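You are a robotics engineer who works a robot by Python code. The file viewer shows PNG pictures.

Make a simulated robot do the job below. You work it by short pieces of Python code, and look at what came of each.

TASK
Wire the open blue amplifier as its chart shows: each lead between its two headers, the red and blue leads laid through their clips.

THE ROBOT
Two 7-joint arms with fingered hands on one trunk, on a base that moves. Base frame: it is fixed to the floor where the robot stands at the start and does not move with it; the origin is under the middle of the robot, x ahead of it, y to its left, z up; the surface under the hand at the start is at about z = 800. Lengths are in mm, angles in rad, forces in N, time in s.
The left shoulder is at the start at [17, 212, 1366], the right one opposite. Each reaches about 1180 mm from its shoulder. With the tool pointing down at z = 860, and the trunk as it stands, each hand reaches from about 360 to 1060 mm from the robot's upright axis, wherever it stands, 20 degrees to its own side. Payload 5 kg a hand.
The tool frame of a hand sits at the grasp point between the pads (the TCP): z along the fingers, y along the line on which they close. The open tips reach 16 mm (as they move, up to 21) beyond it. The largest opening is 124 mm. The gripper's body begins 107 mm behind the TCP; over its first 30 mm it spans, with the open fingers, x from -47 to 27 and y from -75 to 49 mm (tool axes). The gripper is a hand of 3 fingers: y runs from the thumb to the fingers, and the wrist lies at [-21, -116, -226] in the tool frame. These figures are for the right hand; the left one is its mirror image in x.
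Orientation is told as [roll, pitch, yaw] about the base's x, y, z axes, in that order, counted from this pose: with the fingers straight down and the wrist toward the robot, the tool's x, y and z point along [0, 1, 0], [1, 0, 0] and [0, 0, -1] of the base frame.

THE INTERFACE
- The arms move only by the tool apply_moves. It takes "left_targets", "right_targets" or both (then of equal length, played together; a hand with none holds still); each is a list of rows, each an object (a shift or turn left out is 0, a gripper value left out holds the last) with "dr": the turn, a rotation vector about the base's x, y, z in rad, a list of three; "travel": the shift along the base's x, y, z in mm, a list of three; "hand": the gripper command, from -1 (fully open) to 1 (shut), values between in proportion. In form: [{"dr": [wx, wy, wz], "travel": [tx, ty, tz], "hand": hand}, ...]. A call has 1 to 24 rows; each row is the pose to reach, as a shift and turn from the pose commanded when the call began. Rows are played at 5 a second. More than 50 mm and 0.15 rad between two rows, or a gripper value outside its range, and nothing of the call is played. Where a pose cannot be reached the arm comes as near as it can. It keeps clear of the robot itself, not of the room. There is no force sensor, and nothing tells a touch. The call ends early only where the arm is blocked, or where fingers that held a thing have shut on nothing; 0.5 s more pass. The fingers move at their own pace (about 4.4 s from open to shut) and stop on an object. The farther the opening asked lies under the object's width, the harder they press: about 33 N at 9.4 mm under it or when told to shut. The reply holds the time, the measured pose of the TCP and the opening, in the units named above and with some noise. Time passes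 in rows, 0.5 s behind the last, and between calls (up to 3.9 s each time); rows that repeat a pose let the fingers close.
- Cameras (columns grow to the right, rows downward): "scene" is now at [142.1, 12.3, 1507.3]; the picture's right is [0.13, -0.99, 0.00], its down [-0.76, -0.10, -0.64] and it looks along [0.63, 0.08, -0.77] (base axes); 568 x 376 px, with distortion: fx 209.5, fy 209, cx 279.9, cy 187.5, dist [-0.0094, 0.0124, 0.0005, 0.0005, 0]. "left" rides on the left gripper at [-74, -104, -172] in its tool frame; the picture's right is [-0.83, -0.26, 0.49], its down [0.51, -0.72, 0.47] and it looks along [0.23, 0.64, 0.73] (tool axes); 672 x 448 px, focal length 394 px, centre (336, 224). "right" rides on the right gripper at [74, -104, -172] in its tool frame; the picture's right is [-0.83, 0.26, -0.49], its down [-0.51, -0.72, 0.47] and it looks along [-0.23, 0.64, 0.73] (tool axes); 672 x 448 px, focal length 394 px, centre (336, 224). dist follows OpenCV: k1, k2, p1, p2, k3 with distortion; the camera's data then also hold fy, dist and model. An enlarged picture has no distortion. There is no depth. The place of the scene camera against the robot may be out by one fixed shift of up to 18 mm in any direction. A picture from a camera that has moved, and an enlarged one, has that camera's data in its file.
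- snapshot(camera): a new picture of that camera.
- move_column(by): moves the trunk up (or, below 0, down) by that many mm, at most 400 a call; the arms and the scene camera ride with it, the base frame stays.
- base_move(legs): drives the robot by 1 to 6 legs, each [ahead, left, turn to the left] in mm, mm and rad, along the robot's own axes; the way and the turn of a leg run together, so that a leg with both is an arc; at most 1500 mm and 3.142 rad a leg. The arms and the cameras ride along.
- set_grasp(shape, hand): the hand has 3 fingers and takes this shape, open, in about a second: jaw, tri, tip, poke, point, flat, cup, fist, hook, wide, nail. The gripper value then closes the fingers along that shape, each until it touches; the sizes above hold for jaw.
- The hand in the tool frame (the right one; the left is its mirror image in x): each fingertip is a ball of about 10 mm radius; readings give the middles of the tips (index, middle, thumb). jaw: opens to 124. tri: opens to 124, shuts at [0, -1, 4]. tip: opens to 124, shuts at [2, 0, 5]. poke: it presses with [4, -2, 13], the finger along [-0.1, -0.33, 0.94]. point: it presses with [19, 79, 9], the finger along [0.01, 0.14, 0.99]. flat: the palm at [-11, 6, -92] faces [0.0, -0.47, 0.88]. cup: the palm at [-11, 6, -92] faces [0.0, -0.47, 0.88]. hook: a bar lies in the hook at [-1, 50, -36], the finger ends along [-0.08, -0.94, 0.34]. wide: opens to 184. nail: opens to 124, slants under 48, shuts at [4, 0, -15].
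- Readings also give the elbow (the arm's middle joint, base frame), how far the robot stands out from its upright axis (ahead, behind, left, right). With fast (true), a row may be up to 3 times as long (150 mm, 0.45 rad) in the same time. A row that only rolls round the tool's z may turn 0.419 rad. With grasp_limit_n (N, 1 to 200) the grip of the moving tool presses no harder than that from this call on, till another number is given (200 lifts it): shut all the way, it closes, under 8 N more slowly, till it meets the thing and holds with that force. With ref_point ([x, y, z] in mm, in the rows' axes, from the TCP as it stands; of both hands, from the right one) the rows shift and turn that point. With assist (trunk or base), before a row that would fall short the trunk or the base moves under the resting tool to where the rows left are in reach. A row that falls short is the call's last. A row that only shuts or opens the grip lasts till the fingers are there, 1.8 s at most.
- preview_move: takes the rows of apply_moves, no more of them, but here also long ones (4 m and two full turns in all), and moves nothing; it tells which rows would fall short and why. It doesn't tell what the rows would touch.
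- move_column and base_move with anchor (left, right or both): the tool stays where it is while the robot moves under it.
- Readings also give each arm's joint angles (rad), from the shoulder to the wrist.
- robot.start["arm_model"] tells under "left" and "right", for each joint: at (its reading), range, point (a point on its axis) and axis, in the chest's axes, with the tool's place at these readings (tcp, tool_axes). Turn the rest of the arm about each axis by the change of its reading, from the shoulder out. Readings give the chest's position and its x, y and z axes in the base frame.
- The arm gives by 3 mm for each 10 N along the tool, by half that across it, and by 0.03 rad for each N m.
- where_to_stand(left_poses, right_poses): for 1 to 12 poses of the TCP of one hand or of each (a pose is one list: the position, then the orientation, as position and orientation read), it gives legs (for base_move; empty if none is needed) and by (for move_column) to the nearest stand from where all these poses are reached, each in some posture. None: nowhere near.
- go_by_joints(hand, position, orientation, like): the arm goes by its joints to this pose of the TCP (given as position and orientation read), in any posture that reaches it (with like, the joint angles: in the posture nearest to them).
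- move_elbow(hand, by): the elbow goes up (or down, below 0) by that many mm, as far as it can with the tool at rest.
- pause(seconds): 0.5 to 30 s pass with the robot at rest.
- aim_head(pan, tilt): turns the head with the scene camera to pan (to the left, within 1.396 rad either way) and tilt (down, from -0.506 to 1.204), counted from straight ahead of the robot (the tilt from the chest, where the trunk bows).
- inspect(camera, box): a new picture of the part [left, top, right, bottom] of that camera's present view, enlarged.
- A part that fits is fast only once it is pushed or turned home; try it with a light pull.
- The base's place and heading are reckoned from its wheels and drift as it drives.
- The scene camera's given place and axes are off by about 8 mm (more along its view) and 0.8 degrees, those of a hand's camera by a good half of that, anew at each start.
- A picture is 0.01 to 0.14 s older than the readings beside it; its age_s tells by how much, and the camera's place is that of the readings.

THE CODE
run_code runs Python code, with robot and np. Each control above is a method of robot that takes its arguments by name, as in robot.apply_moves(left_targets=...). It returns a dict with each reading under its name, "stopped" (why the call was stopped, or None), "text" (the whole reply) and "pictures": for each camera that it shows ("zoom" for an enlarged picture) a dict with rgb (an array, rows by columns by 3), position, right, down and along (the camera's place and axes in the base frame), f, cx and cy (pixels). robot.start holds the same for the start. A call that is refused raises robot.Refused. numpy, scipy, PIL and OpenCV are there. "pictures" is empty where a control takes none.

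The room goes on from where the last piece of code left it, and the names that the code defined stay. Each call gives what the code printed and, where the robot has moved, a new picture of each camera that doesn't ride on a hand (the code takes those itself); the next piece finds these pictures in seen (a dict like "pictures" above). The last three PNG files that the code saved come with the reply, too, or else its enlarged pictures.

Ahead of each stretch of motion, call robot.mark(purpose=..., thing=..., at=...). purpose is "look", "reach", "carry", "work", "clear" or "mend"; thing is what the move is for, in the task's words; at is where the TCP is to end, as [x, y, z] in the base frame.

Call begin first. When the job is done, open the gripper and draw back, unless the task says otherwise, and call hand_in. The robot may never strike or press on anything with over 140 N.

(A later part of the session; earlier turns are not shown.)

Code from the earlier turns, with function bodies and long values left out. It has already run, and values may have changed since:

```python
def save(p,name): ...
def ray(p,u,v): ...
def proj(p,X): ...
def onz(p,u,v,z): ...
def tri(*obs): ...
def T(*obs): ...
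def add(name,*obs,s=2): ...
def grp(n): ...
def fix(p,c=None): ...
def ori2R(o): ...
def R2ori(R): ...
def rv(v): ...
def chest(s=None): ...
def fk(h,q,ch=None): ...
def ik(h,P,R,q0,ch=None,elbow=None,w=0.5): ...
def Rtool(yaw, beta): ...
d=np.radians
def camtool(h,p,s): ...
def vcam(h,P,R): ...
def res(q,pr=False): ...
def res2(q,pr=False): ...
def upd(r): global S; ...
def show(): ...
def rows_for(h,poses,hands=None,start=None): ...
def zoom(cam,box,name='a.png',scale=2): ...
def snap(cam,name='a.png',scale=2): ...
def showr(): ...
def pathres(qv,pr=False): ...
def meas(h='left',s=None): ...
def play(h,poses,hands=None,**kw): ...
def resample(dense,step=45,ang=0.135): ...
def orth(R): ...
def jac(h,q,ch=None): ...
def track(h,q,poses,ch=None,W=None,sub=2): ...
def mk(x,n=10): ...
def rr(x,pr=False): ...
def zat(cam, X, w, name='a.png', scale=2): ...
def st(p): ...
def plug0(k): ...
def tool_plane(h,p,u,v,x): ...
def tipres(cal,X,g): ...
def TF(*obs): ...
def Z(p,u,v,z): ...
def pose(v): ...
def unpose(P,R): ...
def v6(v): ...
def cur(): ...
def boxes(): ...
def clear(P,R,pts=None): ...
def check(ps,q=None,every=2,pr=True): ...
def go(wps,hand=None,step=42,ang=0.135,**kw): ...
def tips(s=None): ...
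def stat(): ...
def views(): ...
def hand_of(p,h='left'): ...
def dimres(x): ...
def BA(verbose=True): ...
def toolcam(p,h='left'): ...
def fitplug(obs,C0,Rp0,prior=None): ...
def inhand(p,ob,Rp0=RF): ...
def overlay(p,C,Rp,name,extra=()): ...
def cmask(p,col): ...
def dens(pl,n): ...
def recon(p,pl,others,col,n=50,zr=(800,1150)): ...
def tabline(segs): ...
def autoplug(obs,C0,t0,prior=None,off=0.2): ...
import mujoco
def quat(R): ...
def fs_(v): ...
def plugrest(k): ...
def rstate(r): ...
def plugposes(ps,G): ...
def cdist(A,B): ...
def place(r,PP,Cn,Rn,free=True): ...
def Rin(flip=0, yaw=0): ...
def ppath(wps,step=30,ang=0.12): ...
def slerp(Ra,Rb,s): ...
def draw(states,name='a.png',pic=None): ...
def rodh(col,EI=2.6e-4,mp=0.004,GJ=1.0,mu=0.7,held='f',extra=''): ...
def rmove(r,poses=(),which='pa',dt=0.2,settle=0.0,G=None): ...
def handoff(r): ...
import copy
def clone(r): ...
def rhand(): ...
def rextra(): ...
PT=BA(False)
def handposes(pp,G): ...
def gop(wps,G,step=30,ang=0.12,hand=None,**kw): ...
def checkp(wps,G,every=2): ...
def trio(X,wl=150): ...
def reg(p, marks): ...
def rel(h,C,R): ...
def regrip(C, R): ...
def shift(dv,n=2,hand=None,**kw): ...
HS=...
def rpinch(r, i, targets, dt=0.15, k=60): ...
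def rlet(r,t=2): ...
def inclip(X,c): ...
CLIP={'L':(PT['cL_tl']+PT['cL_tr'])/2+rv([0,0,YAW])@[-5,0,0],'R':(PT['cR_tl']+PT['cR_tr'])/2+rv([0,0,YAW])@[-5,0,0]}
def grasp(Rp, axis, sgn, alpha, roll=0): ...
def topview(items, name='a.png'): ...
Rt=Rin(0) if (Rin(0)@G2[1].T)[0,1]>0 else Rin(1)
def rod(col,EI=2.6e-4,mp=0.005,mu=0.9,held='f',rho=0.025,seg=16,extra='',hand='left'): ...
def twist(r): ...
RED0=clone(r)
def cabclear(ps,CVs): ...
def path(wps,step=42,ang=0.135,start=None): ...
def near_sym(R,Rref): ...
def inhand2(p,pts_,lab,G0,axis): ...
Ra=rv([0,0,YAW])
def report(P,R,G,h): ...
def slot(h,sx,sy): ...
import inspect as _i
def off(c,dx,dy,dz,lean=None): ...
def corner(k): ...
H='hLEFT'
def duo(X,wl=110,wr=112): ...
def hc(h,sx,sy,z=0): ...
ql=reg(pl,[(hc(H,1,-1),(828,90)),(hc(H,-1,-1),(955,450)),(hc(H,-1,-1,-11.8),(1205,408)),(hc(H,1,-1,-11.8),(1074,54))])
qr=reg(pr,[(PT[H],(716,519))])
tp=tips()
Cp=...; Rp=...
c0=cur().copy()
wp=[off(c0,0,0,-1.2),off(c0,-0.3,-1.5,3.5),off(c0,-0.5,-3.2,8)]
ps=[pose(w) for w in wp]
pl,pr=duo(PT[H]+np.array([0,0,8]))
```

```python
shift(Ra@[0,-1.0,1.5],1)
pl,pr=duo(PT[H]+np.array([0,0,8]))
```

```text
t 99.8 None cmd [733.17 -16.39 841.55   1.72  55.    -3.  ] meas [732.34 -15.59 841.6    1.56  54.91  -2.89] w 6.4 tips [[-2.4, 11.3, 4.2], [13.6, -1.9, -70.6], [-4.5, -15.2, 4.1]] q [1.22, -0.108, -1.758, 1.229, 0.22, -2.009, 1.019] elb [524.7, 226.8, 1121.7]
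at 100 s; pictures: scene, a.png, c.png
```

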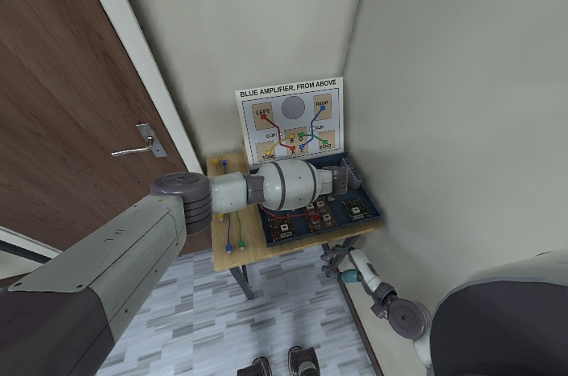

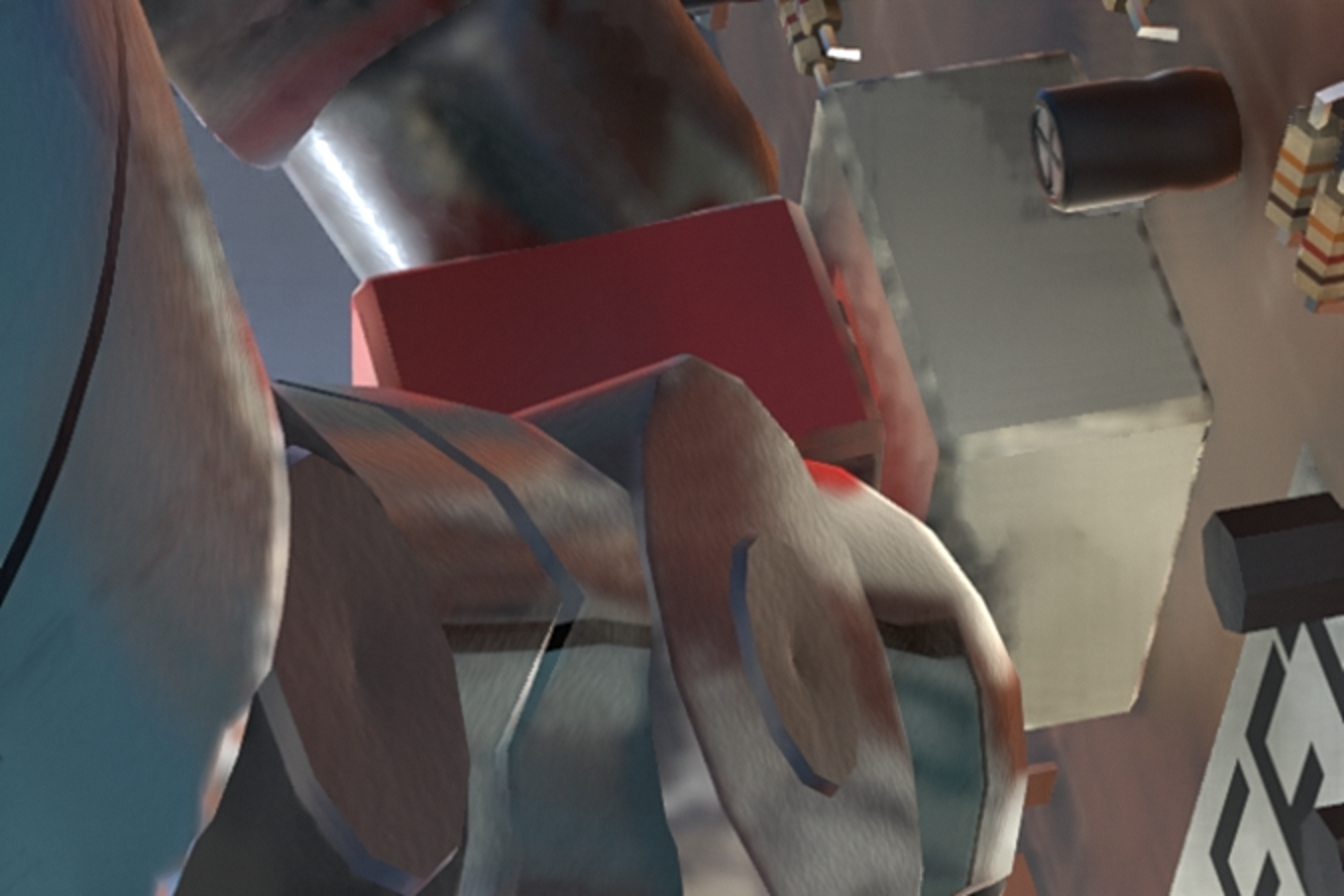

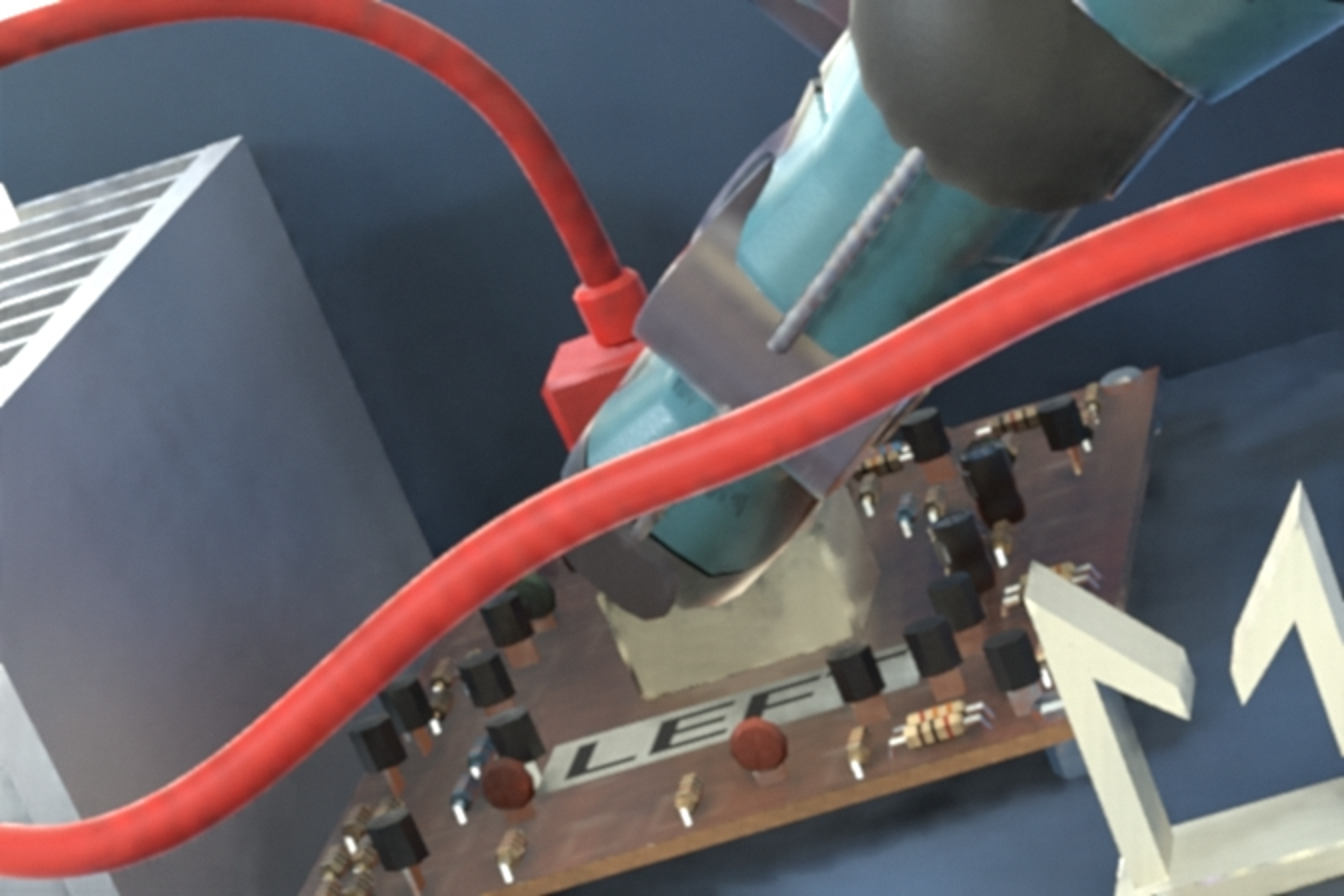

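```python
views()
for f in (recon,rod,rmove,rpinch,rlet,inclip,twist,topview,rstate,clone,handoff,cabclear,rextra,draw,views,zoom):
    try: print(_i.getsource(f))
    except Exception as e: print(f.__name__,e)
ps_=zoom('scene',[230,170,350,250],'b.png');pr=zoom('right',[110,50,380,230],'c.png')
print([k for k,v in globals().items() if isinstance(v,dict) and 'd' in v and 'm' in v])
```

```text
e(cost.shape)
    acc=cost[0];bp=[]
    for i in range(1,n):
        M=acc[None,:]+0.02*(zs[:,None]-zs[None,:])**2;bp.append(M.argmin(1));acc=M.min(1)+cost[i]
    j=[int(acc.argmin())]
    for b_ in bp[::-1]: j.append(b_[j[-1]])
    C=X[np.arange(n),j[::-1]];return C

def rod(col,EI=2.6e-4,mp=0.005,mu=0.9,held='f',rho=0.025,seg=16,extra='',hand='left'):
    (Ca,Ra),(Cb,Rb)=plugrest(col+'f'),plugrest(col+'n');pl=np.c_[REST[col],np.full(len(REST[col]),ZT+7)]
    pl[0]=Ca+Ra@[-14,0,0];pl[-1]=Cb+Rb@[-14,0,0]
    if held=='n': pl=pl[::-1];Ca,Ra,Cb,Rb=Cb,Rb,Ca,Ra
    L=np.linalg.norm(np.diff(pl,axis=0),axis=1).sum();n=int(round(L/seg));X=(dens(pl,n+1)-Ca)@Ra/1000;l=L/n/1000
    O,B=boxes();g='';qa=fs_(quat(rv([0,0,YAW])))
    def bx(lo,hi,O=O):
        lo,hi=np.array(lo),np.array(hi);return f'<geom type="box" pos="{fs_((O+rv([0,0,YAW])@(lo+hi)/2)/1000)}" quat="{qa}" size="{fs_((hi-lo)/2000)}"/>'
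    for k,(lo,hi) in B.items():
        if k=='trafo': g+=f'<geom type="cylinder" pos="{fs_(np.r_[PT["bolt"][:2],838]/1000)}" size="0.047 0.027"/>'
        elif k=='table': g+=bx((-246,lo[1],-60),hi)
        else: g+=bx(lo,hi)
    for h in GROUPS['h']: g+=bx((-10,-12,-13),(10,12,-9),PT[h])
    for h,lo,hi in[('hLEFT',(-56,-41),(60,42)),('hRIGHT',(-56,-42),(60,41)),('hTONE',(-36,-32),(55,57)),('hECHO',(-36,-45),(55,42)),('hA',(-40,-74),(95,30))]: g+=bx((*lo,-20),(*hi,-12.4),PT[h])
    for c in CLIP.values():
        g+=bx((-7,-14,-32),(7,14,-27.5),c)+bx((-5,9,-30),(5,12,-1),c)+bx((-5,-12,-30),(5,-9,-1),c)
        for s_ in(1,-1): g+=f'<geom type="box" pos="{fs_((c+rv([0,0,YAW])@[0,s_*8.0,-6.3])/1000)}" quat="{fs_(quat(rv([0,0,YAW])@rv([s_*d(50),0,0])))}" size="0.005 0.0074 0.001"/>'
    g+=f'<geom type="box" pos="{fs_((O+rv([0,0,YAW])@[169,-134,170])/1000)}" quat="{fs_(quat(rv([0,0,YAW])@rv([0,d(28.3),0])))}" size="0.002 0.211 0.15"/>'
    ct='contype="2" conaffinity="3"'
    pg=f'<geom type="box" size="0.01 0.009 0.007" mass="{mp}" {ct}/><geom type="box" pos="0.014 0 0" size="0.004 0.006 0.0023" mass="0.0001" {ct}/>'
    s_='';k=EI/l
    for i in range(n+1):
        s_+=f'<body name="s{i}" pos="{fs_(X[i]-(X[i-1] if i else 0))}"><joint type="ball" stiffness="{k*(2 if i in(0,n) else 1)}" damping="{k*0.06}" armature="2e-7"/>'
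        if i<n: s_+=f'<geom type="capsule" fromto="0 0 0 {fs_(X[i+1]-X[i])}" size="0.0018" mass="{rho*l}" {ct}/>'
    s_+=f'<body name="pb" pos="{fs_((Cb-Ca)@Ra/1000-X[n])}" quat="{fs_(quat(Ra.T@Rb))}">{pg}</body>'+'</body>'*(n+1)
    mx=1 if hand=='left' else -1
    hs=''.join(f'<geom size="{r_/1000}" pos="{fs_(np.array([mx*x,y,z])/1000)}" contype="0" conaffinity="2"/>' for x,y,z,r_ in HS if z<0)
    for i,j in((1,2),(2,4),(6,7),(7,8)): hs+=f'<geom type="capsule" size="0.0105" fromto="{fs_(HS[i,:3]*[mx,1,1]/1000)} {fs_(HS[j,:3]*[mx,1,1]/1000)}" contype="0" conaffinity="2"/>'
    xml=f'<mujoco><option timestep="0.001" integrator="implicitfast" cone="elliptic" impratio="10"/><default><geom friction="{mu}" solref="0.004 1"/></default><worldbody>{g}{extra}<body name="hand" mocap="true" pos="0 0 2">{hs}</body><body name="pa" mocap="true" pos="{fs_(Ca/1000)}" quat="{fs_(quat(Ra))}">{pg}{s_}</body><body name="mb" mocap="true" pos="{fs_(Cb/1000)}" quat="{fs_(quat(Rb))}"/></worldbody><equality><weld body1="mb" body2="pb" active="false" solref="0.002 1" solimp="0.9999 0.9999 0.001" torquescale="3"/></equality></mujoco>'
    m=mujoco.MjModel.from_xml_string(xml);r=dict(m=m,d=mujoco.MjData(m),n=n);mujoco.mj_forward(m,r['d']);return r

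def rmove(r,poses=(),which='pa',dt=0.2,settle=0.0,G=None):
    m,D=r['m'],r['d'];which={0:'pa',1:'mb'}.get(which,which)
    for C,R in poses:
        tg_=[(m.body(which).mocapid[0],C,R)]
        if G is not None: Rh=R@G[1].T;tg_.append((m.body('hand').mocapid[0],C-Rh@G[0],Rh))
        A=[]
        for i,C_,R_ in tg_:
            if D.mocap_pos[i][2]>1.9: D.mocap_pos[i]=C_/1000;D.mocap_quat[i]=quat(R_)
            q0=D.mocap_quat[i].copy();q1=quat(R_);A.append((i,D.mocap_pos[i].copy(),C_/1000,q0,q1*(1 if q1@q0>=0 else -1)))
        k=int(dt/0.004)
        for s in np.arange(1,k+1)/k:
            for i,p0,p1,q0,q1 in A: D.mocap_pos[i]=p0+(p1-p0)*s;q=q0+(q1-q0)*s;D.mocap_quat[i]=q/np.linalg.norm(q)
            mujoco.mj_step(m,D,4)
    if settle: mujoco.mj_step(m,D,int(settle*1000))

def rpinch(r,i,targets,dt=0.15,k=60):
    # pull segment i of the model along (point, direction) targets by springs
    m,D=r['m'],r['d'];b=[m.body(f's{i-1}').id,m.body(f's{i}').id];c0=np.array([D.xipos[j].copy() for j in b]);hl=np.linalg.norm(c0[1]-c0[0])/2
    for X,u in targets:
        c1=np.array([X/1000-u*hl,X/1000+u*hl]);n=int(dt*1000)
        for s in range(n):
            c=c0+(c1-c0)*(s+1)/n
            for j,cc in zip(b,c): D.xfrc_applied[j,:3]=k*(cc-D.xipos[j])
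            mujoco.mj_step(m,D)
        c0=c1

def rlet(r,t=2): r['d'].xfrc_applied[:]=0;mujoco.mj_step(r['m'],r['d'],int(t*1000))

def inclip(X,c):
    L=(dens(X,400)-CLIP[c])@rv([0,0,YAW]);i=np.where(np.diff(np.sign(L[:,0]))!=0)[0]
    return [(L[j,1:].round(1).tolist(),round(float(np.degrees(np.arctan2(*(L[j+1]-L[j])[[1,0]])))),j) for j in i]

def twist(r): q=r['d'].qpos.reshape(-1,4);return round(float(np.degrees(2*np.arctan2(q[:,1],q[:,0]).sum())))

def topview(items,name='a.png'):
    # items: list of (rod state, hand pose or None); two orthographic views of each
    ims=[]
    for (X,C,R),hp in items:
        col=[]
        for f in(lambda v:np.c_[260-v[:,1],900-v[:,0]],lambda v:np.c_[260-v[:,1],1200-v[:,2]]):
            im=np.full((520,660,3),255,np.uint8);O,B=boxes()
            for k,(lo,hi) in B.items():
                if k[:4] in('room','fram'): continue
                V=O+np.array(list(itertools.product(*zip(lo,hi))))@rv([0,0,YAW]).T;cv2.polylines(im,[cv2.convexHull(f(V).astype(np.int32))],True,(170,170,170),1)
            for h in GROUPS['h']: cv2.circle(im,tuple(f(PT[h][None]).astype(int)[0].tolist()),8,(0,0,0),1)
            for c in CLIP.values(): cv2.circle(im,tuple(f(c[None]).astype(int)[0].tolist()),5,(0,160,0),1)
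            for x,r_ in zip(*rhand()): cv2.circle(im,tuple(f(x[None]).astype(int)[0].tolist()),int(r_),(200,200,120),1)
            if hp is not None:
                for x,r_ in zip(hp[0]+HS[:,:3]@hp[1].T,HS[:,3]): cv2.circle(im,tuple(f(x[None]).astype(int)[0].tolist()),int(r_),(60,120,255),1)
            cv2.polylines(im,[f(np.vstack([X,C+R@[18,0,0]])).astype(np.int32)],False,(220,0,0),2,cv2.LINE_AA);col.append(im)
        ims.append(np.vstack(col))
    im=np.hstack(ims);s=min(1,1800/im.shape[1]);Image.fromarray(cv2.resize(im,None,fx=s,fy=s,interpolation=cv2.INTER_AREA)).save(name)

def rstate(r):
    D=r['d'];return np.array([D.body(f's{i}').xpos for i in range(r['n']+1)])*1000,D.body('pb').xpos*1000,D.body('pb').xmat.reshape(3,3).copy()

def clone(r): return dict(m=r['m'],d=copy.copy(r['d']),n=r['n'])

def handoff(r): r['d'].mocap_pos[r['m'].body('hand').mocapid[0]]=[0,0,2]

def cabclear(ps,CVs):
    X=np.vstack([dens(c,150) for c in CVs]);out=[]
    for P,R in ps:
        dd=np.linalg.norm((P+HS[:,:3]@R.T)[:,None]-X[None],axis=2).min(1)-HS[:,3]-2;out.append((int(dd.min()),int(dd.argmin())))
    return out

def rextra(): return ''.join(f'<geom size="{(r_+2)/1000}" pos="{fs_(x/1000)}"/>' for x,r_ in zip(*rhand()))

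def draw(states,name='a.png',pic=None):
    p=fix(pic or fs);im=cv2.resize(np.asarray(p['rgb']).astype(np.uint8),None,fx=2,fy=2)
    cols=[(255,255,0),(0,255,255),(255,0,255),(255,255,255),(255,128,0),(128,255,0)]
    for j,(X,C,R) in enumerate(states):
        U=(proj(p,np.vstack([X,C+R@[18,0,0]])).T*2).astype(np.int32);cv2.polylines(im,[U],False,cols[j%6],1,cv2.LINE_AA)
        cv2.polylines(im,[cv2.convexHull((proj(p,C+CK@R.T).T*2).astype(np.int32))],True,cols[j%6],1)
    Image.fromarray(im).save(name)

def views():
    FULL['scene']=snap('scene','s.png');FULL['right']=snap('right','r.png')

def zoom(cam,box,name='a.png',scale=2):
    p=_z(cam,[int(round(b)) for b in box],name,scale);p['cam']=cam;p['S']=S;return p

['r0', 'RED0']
at 100 s; pictures: r.png, b.png, c.png
```

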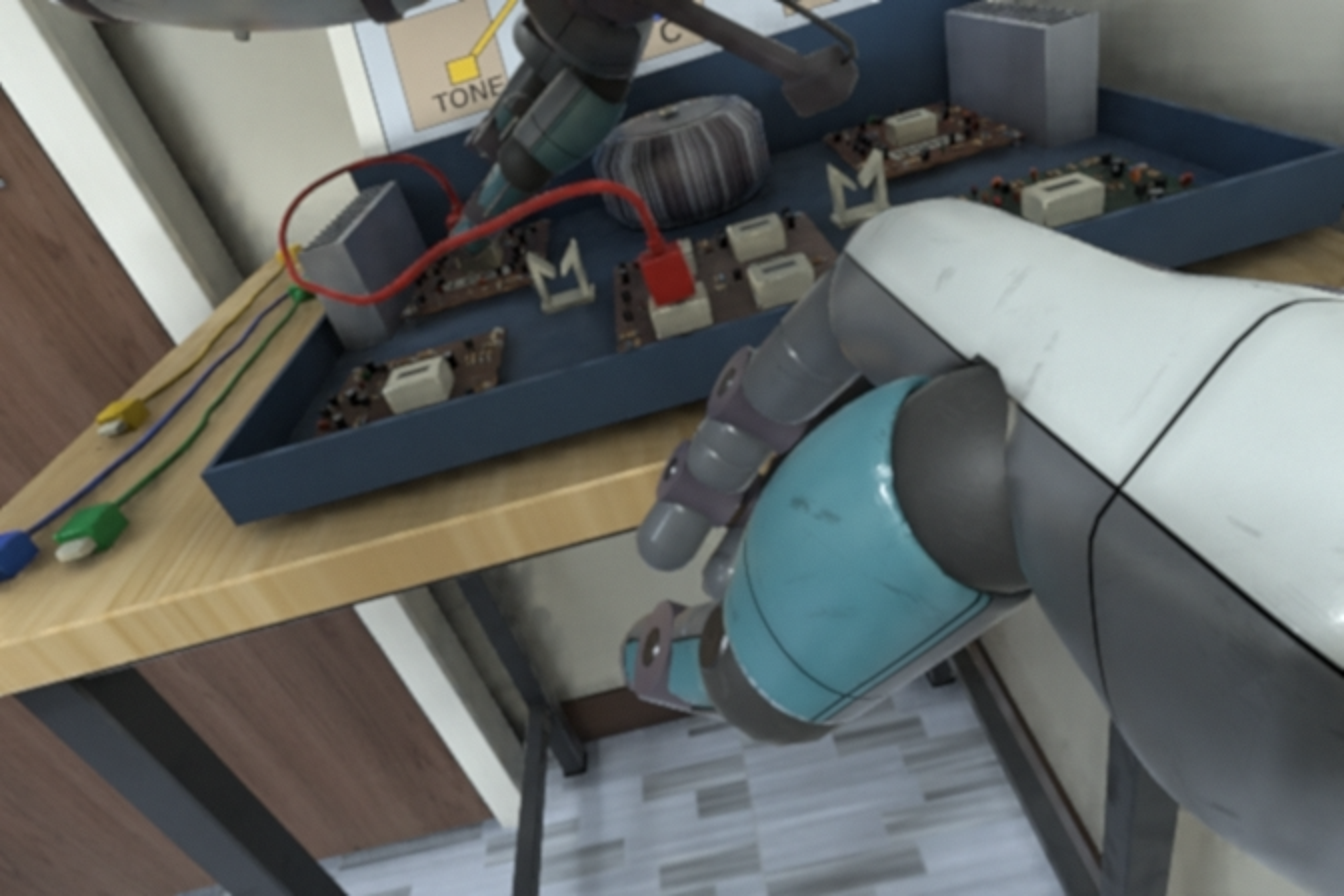

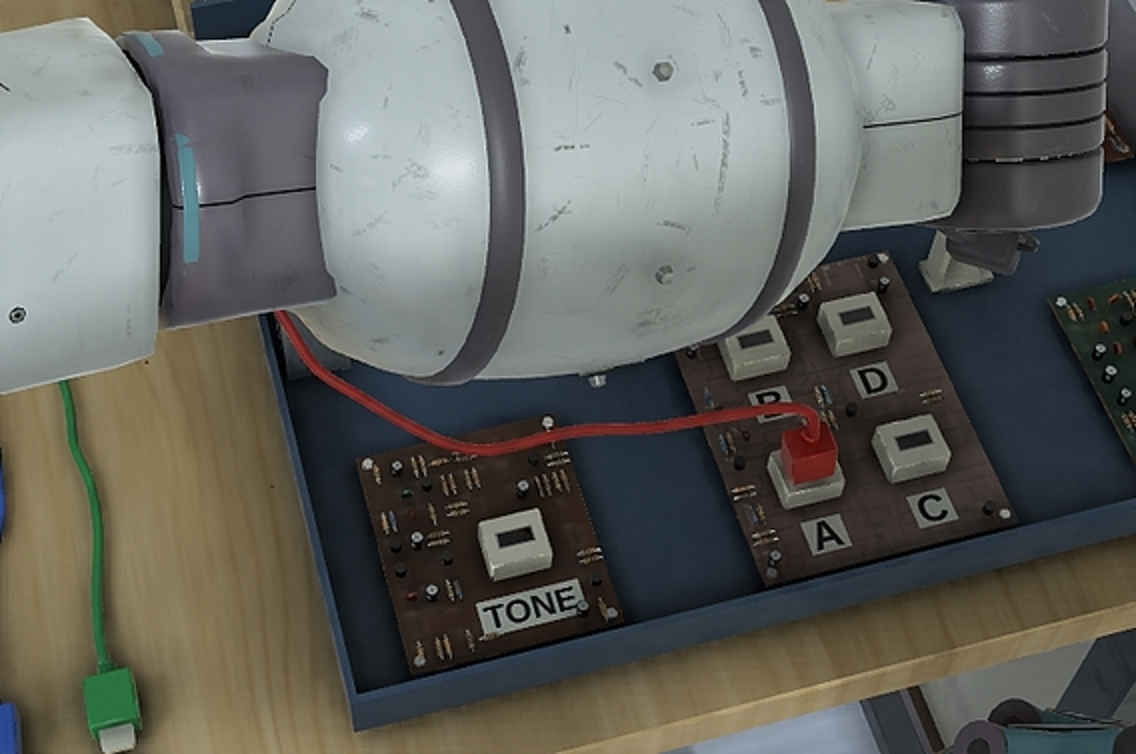

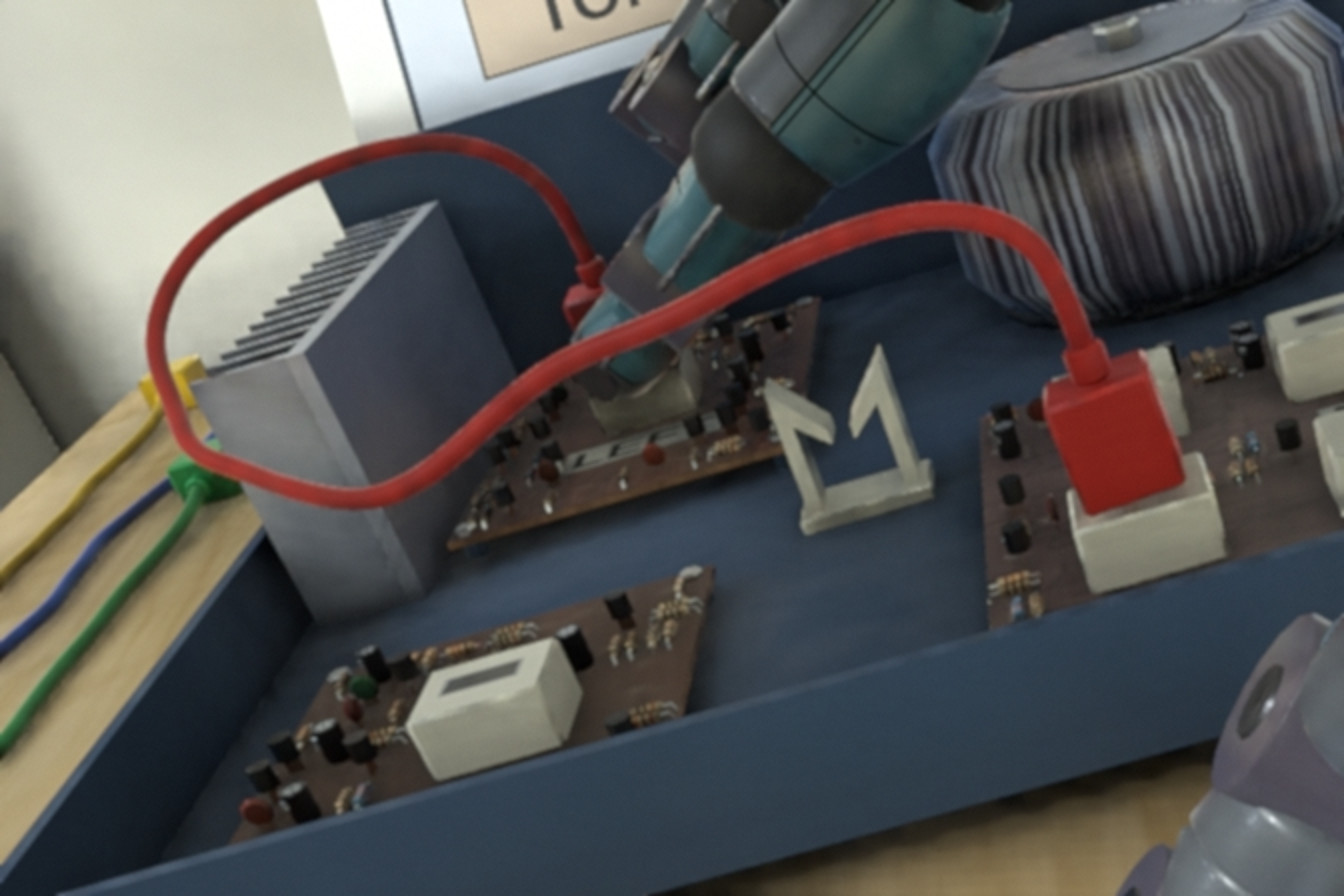

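```python
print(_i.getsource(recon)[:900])
poly=[(812,430),(812,413),(790,408),(740,413),(700,423),(640,430),(570,432),(530,441),(490,450),(450,445),(400,420),(350,394),(310,365),(283,318)]
CV=recon(ps_,poly,[pr],'R',20,(835,900))
s=np.r_[0,np.cumsum(np.linalg.norm(np.diff(CV,axis=0),axis=1))]
print(np.c_[s,CV].round())
X,C,R=rstate(RED0);print(X.round(),C,R,twist(RED0),RED0['d'].eq_active)
print(HS)
```

```text
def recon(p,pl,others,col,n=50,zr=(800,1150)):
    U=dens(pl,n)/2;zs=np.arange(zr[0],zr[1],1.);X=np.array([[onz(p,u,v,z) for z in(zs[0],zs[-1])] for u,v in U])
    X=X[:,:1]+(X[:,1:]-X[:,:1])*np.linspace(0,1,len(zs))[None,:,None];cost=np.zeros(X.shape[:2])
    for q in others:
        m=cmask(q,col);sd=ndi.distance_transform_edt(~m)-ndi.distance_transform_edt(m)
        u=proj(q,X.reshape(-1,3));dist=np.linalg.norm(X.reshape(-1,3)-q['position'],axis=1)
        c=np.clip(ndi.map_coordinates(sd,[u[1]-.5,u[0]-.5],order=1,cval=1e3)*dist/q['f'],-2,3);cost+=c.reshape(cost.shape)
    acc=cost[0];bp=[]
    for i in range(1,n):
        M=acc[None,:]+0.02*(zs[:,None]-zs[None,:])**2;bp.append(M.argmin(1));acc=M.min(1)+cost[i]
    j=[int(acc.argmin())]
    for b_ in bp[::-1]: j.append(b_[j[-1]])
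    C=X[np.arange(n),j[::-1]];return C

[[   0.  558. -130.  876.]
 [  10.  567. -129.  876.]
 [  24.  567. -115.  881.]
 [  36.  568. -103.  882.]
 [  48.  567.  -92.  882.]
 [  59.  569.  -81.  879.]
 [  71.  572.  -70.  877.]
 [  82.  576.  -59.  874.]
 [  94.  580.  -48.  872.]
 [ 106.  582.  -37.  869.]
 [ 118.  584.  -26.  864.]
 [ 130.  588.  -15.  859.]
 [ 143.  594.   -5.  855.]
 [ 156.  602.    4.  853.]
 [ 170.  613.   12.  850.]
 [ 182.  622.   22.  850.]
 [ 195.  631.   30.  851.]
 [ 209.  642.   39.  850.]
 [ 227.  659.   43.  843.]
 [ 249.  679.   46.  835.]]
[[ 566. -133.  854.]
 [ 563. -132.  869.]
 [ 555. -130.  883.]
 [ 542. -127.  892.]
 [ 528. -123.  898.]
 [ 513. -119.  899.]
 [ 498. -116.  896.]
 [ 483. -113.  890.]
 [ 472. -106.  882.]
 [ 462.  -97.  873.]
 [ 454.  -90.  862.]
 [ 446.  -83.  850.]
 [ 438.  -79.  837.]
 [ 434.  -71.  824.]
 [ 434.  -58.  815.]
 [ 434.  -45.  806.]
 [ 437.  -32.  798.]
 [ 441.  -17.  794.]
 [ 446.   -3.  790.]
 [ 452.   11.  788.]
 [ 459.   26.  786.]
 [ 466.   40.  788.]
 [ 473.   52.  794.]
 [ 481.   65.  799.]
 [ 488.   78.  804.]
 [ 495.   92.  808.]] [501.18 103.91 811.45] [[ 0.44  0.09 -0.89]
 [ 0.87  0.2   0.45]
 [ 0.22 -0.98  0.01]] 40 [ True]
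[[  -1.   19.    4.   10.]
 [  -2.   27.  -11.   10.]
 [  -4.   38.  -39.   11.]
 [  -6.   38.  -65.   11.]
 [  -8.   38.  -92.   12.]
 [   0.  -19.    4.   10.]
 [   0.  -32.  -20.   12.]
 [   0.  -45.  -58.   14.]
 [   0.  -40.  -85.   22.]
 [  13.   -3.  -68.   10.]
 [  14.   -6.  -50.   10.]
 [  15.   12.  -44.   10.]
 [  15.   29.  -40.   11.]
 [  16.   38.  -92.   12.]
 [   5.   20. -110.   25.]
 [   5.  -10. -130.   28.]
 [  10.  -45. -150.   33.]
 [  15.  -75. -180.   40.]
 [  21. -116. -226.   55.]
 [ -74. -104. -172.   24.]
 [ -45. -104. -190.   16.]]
at 100 s; pictures: none, as the robot has not moved
```

```python
r1=clone(RED0);handoff(r1);X,C,R=rstate(r1)
rmove(r1,ppath([(C,R),(np.array([600,60,900.]),rv([-.5,0,0])@Rt),(PT[H]+[0,28,25],rv([-.55,0,0])@Rt),(PT[H]+[0,0,10],Rt)]),1,settle=1.5)
X,C,R=rstate(r1);print(X.round()[::2],twist(r1))
sts=[rstate(r1)]
r2=clone(r1);rpinch(r2,12,[(np.array([615,14,850.]),np.array([.7,.7,0]))],dt=1);rlet(r2,2);sts.append(rstate(r2));print(rstate(r2)[0].round()[::2],twist(r2))
draw(sts,'a.png',pr);draw(sts,'b.png',ps_)
```

```text
[[ 566. -133.  854.]
 [ 567. -130.  885.]
 [ 573. -123.  915.]
 [ 583. -113.  944.]
 [ 599.  -99.  966.]
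 [ 621.  -80.  979.]
 [ 643.  -63.  995.]
 [ 666.  -44.  994.]
 [ 689.  -27.  980.]
 [ 708.  -16.  957.]
 [ 722.   -8.  931.]
 [ 729.  -10.  900.]
 [ 732.  -13.  869.]] 111
[[ 566. -133.  854.]
 [ 567. -130.  885.]
 [ 573. -123.  915.]
 [ 583. -113.  944.]
 [ 599.  -99.  966.]
 [ 621.  -80.  979.]
 [ 643.  -63.  995.]
 [ 666.  -44.  994.]
 [ 689.  -27.  980.]
 [ 708.  -16.  957.]
 [ 722.   -8.  931.]
 [ 729.  -10.  900.]
 [ 732.  -13.  869.]] 111
at 100 s; pictures: a.png, b.png
```

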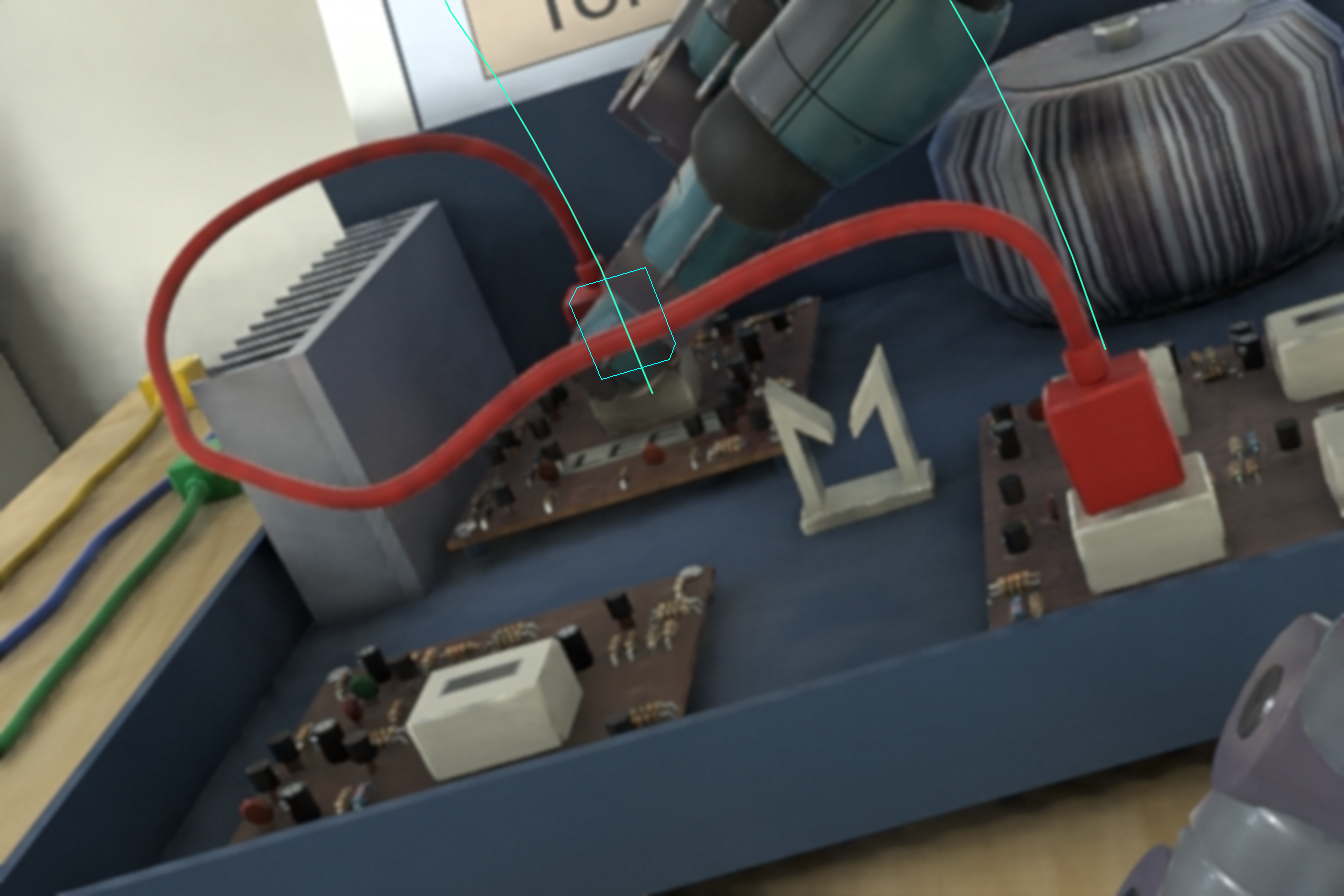

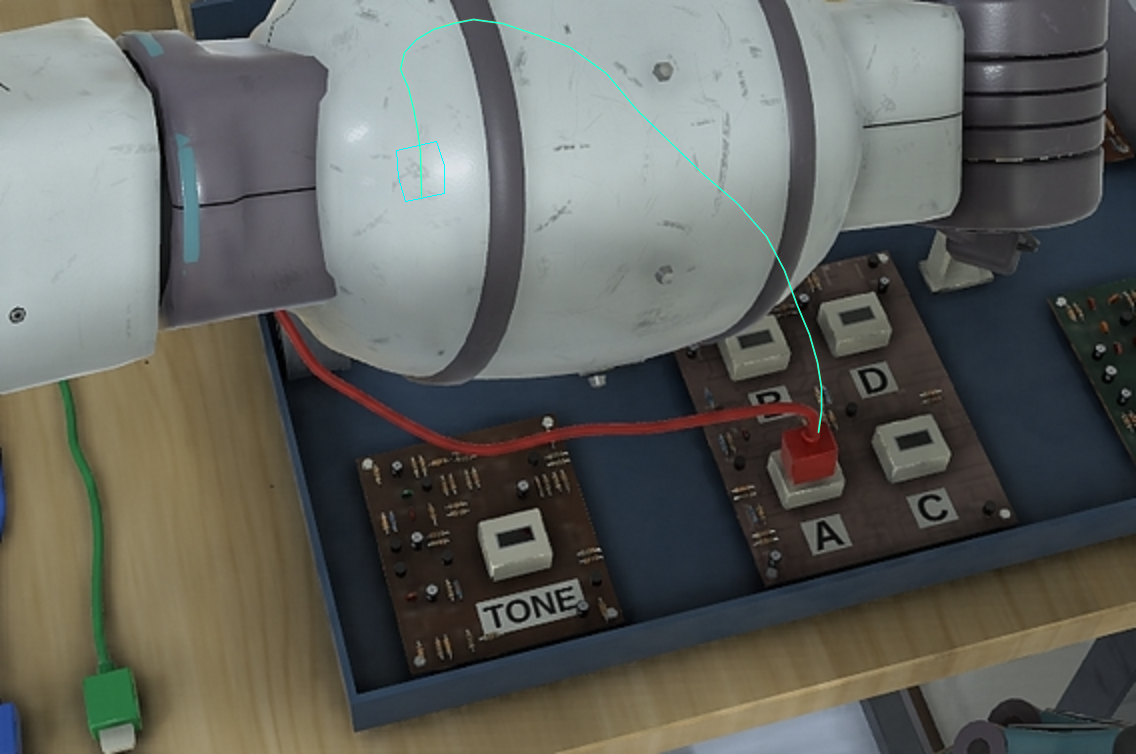

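```python
def soft(r,s):
    m=copy.copy(r['m']);m.jnt_stiffness[:]*=s;m.dof_damping[:]*=s**.5;D=mujoco.MjData(m)
    D.qpos[:]=r['d'].qpos;D.mocap_pos[:]=r['d'].mocap_pos;D.mocap_quat[:]=r['d'].mocap_quat;D.eq_active[:]=r['d'].eq_active;mujoco.mj_forward(m,D);return dict(m=m,d=D,n=r['n'])
print(r1['m'].jnt_stiffness[3]*0.0156)
sts=[];RS={}
for s_ in(0.5,0.35,0.25,0.18):
    r2=soft(r1,s_);rpinch(r2,12,[(np.array([615,14,850.]),np.array([.7,.7,0]))],dt=1);rlet(r2,3);sts.append(rstate(r2));RS[s_]=r2;print(s_,rstate(r2)[0].round()[[3,6,9,12,15,18,21]].tolist(),twist(r2))
draw(sts,'a.png',pr);draw(sts,'b.png',ps_)
```

```text
0.0002574752385373107
0.5 [[553.0, -110.0, 891.0], [538.0, -67.0, 898.0], [544.0, -23.0, 884.0], [566.0, 18.0, 875.0], [609.0, 34.0, 877.0], [654.0, 27.0, 888.0], [698.0, 12.0, 892.0]] 82
0.35 [[550.0, -104.0, 883.0], [535.0, -63.0, 868.0], [545.0, -29.0, 839.0], [570.0, 6.0, 821.0], [612.0, 22.0, 829.0], [651.0, 20.0, 855.0], [691.0, 10.0, 878.0]] 61
0.25 [[553.0, -101.0, 879.0], [544.0, -59.0, 860.0], [558.0, -24.0, 834.0], [583.0, 15.0, 824.0], [620.0, 35.0, 841.0], [657.0, 33.0, 869.0], [698.0, 17.0, 885.0]] 103
0.18 [[555.0, -98.0, 874.0], [553.0, -58.0, 850.0], [570.0, -23.0, 825.0], [594.0, 17.0, 819.0], [627.0, 40.0, 840.0], [661.0, 39.0, 872.0], [701.0, 19.0, 887.0]] 127
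at 100 s; pictures: a.png, b.png
```

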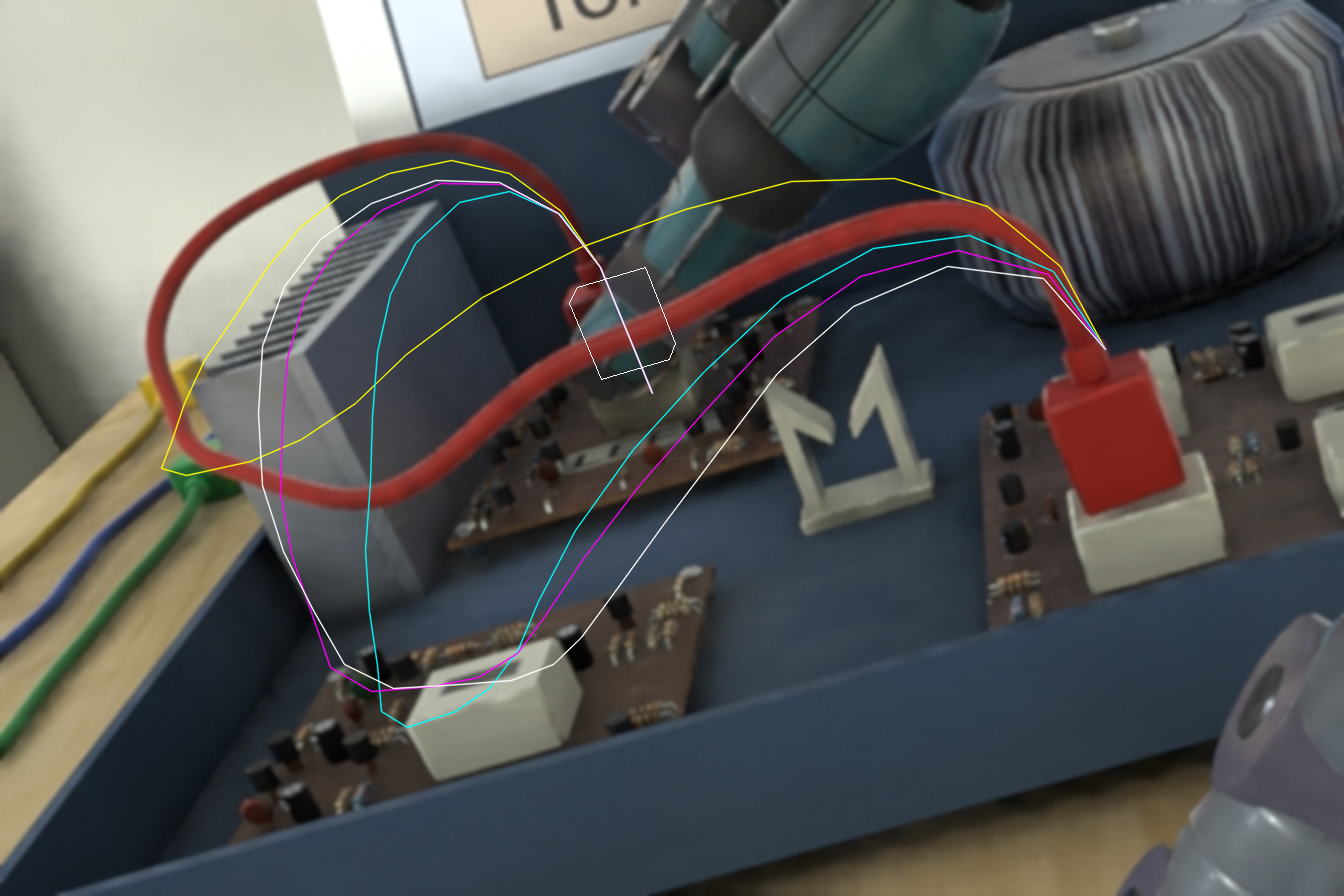

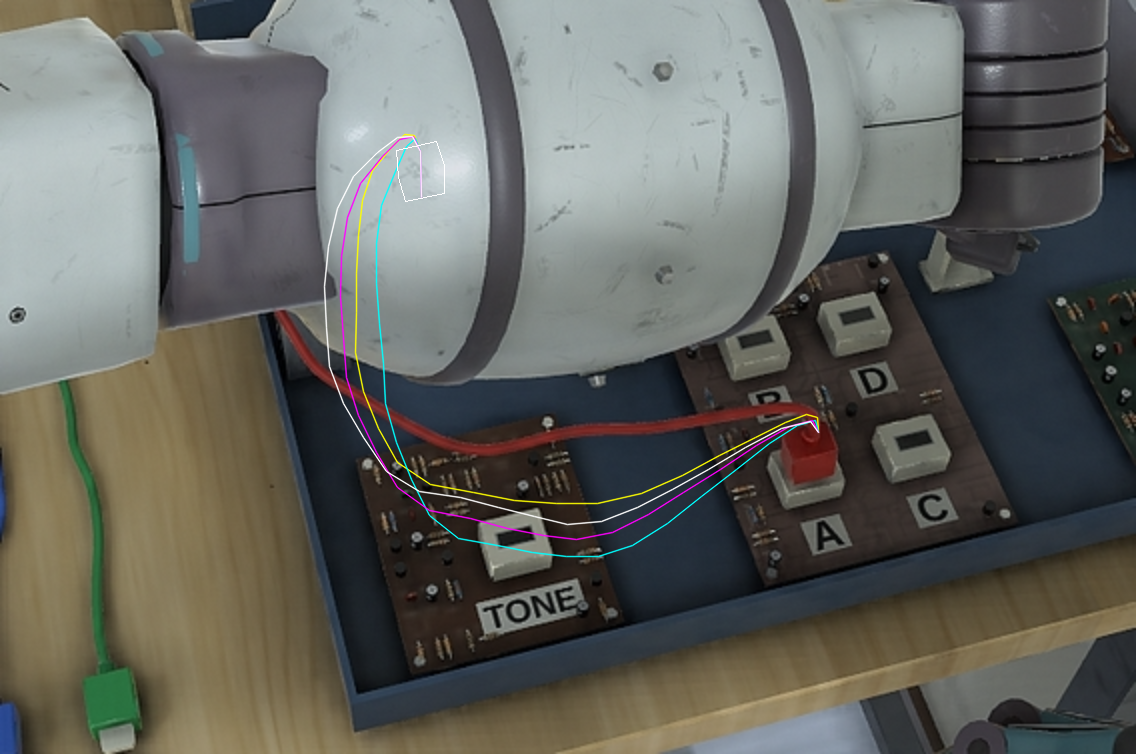

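```python
rb=soft(r1,0.42);rpinch(rb,12,[(np.array([615,14,850.]),np.array([.7,.7,0]))]*2,dt=0.7)
def clipsim(rb,i,side,dip,c='L',k=150,dy=0,zlow=822,show=True):
    r=clone(rb);r['d'].xfrc_applied[:]=0;X=rstate(r)[0];u0=X[i+1]-X[i-1];u0/=np.linalg.norm(u0)
    u1=Ra@np.array([np.cos(d(dip)),0,side*np.sin(d(dip))]);T=CLIP[c]+Ra@[side*18,0,0]
    tg=[]
    for s in np.linspace(0,1,7)[1:]:
        u=u0*(1-s)+u1*s;tg.append((X[i]*(1-s)+np.r_[T[:2],862]*s,u/np.linalg.norm(u)))
    rpinch(r,i,tg+tg[-1:]*3,k=k);a=inclip(rstate(r)[0],c)
    tg=[(np.r_[T[:2],z],u1) for z in np.linspace(855,zlow,5)]+[(np.r_[T[:2],zlow]+[0,dy,0],u1)]*3
    rpinch(r,i,tg,k=k);b=inclip(rstate(r)[0],c);s1=rstate(r)
    rlet(r,2);e=inclip(rstate(r)[0],c)
    if show: print(i,side,dip,'above',a,'down',b,'free',e)
    return s1,rstate(r)
out={}
for i in(10,11,12,13,14,15):
    for dip in(0,20):
        out[i,dip]=clipsim(rb,i,1,dip)
topview([(out[k][1],None) for k in[(10,20),(12,20),(14,20)]])
```

```text
10 1 0 above [] down [] free []
10 1 20 above [] down [] free []
11 1 0 above [] down [] free []
11 1 20 above [] down [] free []
12 1 0 above [([-10.3, 21.9], 60, np.int64(167))] down [([0.7, -17.6], -6, np.int64(172))] free [([-42.4, 34.9], 19, np.int64(105))]
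12 1 20 above [] down [] free []
13 1 0 above [([7.1, 17.3], 76, np.int64(143)), ([28.3, -29.9], 108, np.int64(196)), ([38.0, -39.2], 56, np.int64(211))] down [([13.1, 9.9], 47, np.int64(153))] free [([10.6, 15.8], 66, np.int64(147))]
13 1 20 above [] down [] free []
14 1 0 above [] down [] free []
14 1 20 above [([11.0, 5.1], -39, np.int64(202))] down [([10.4, 0.9], -40, np.int64(201))] free [([22.2, -12.1], -52, np.int64(189))]
15 1 0 above [] down [] free []
15 1 20 above [([15.5, -1.2], -21, np.int64(215))] down [([24.1, 1.4], -46, np.int64(199))] free [([17.4, -16.8], -30, np.int64(211))]
at 100 s; pictures: a.png
```

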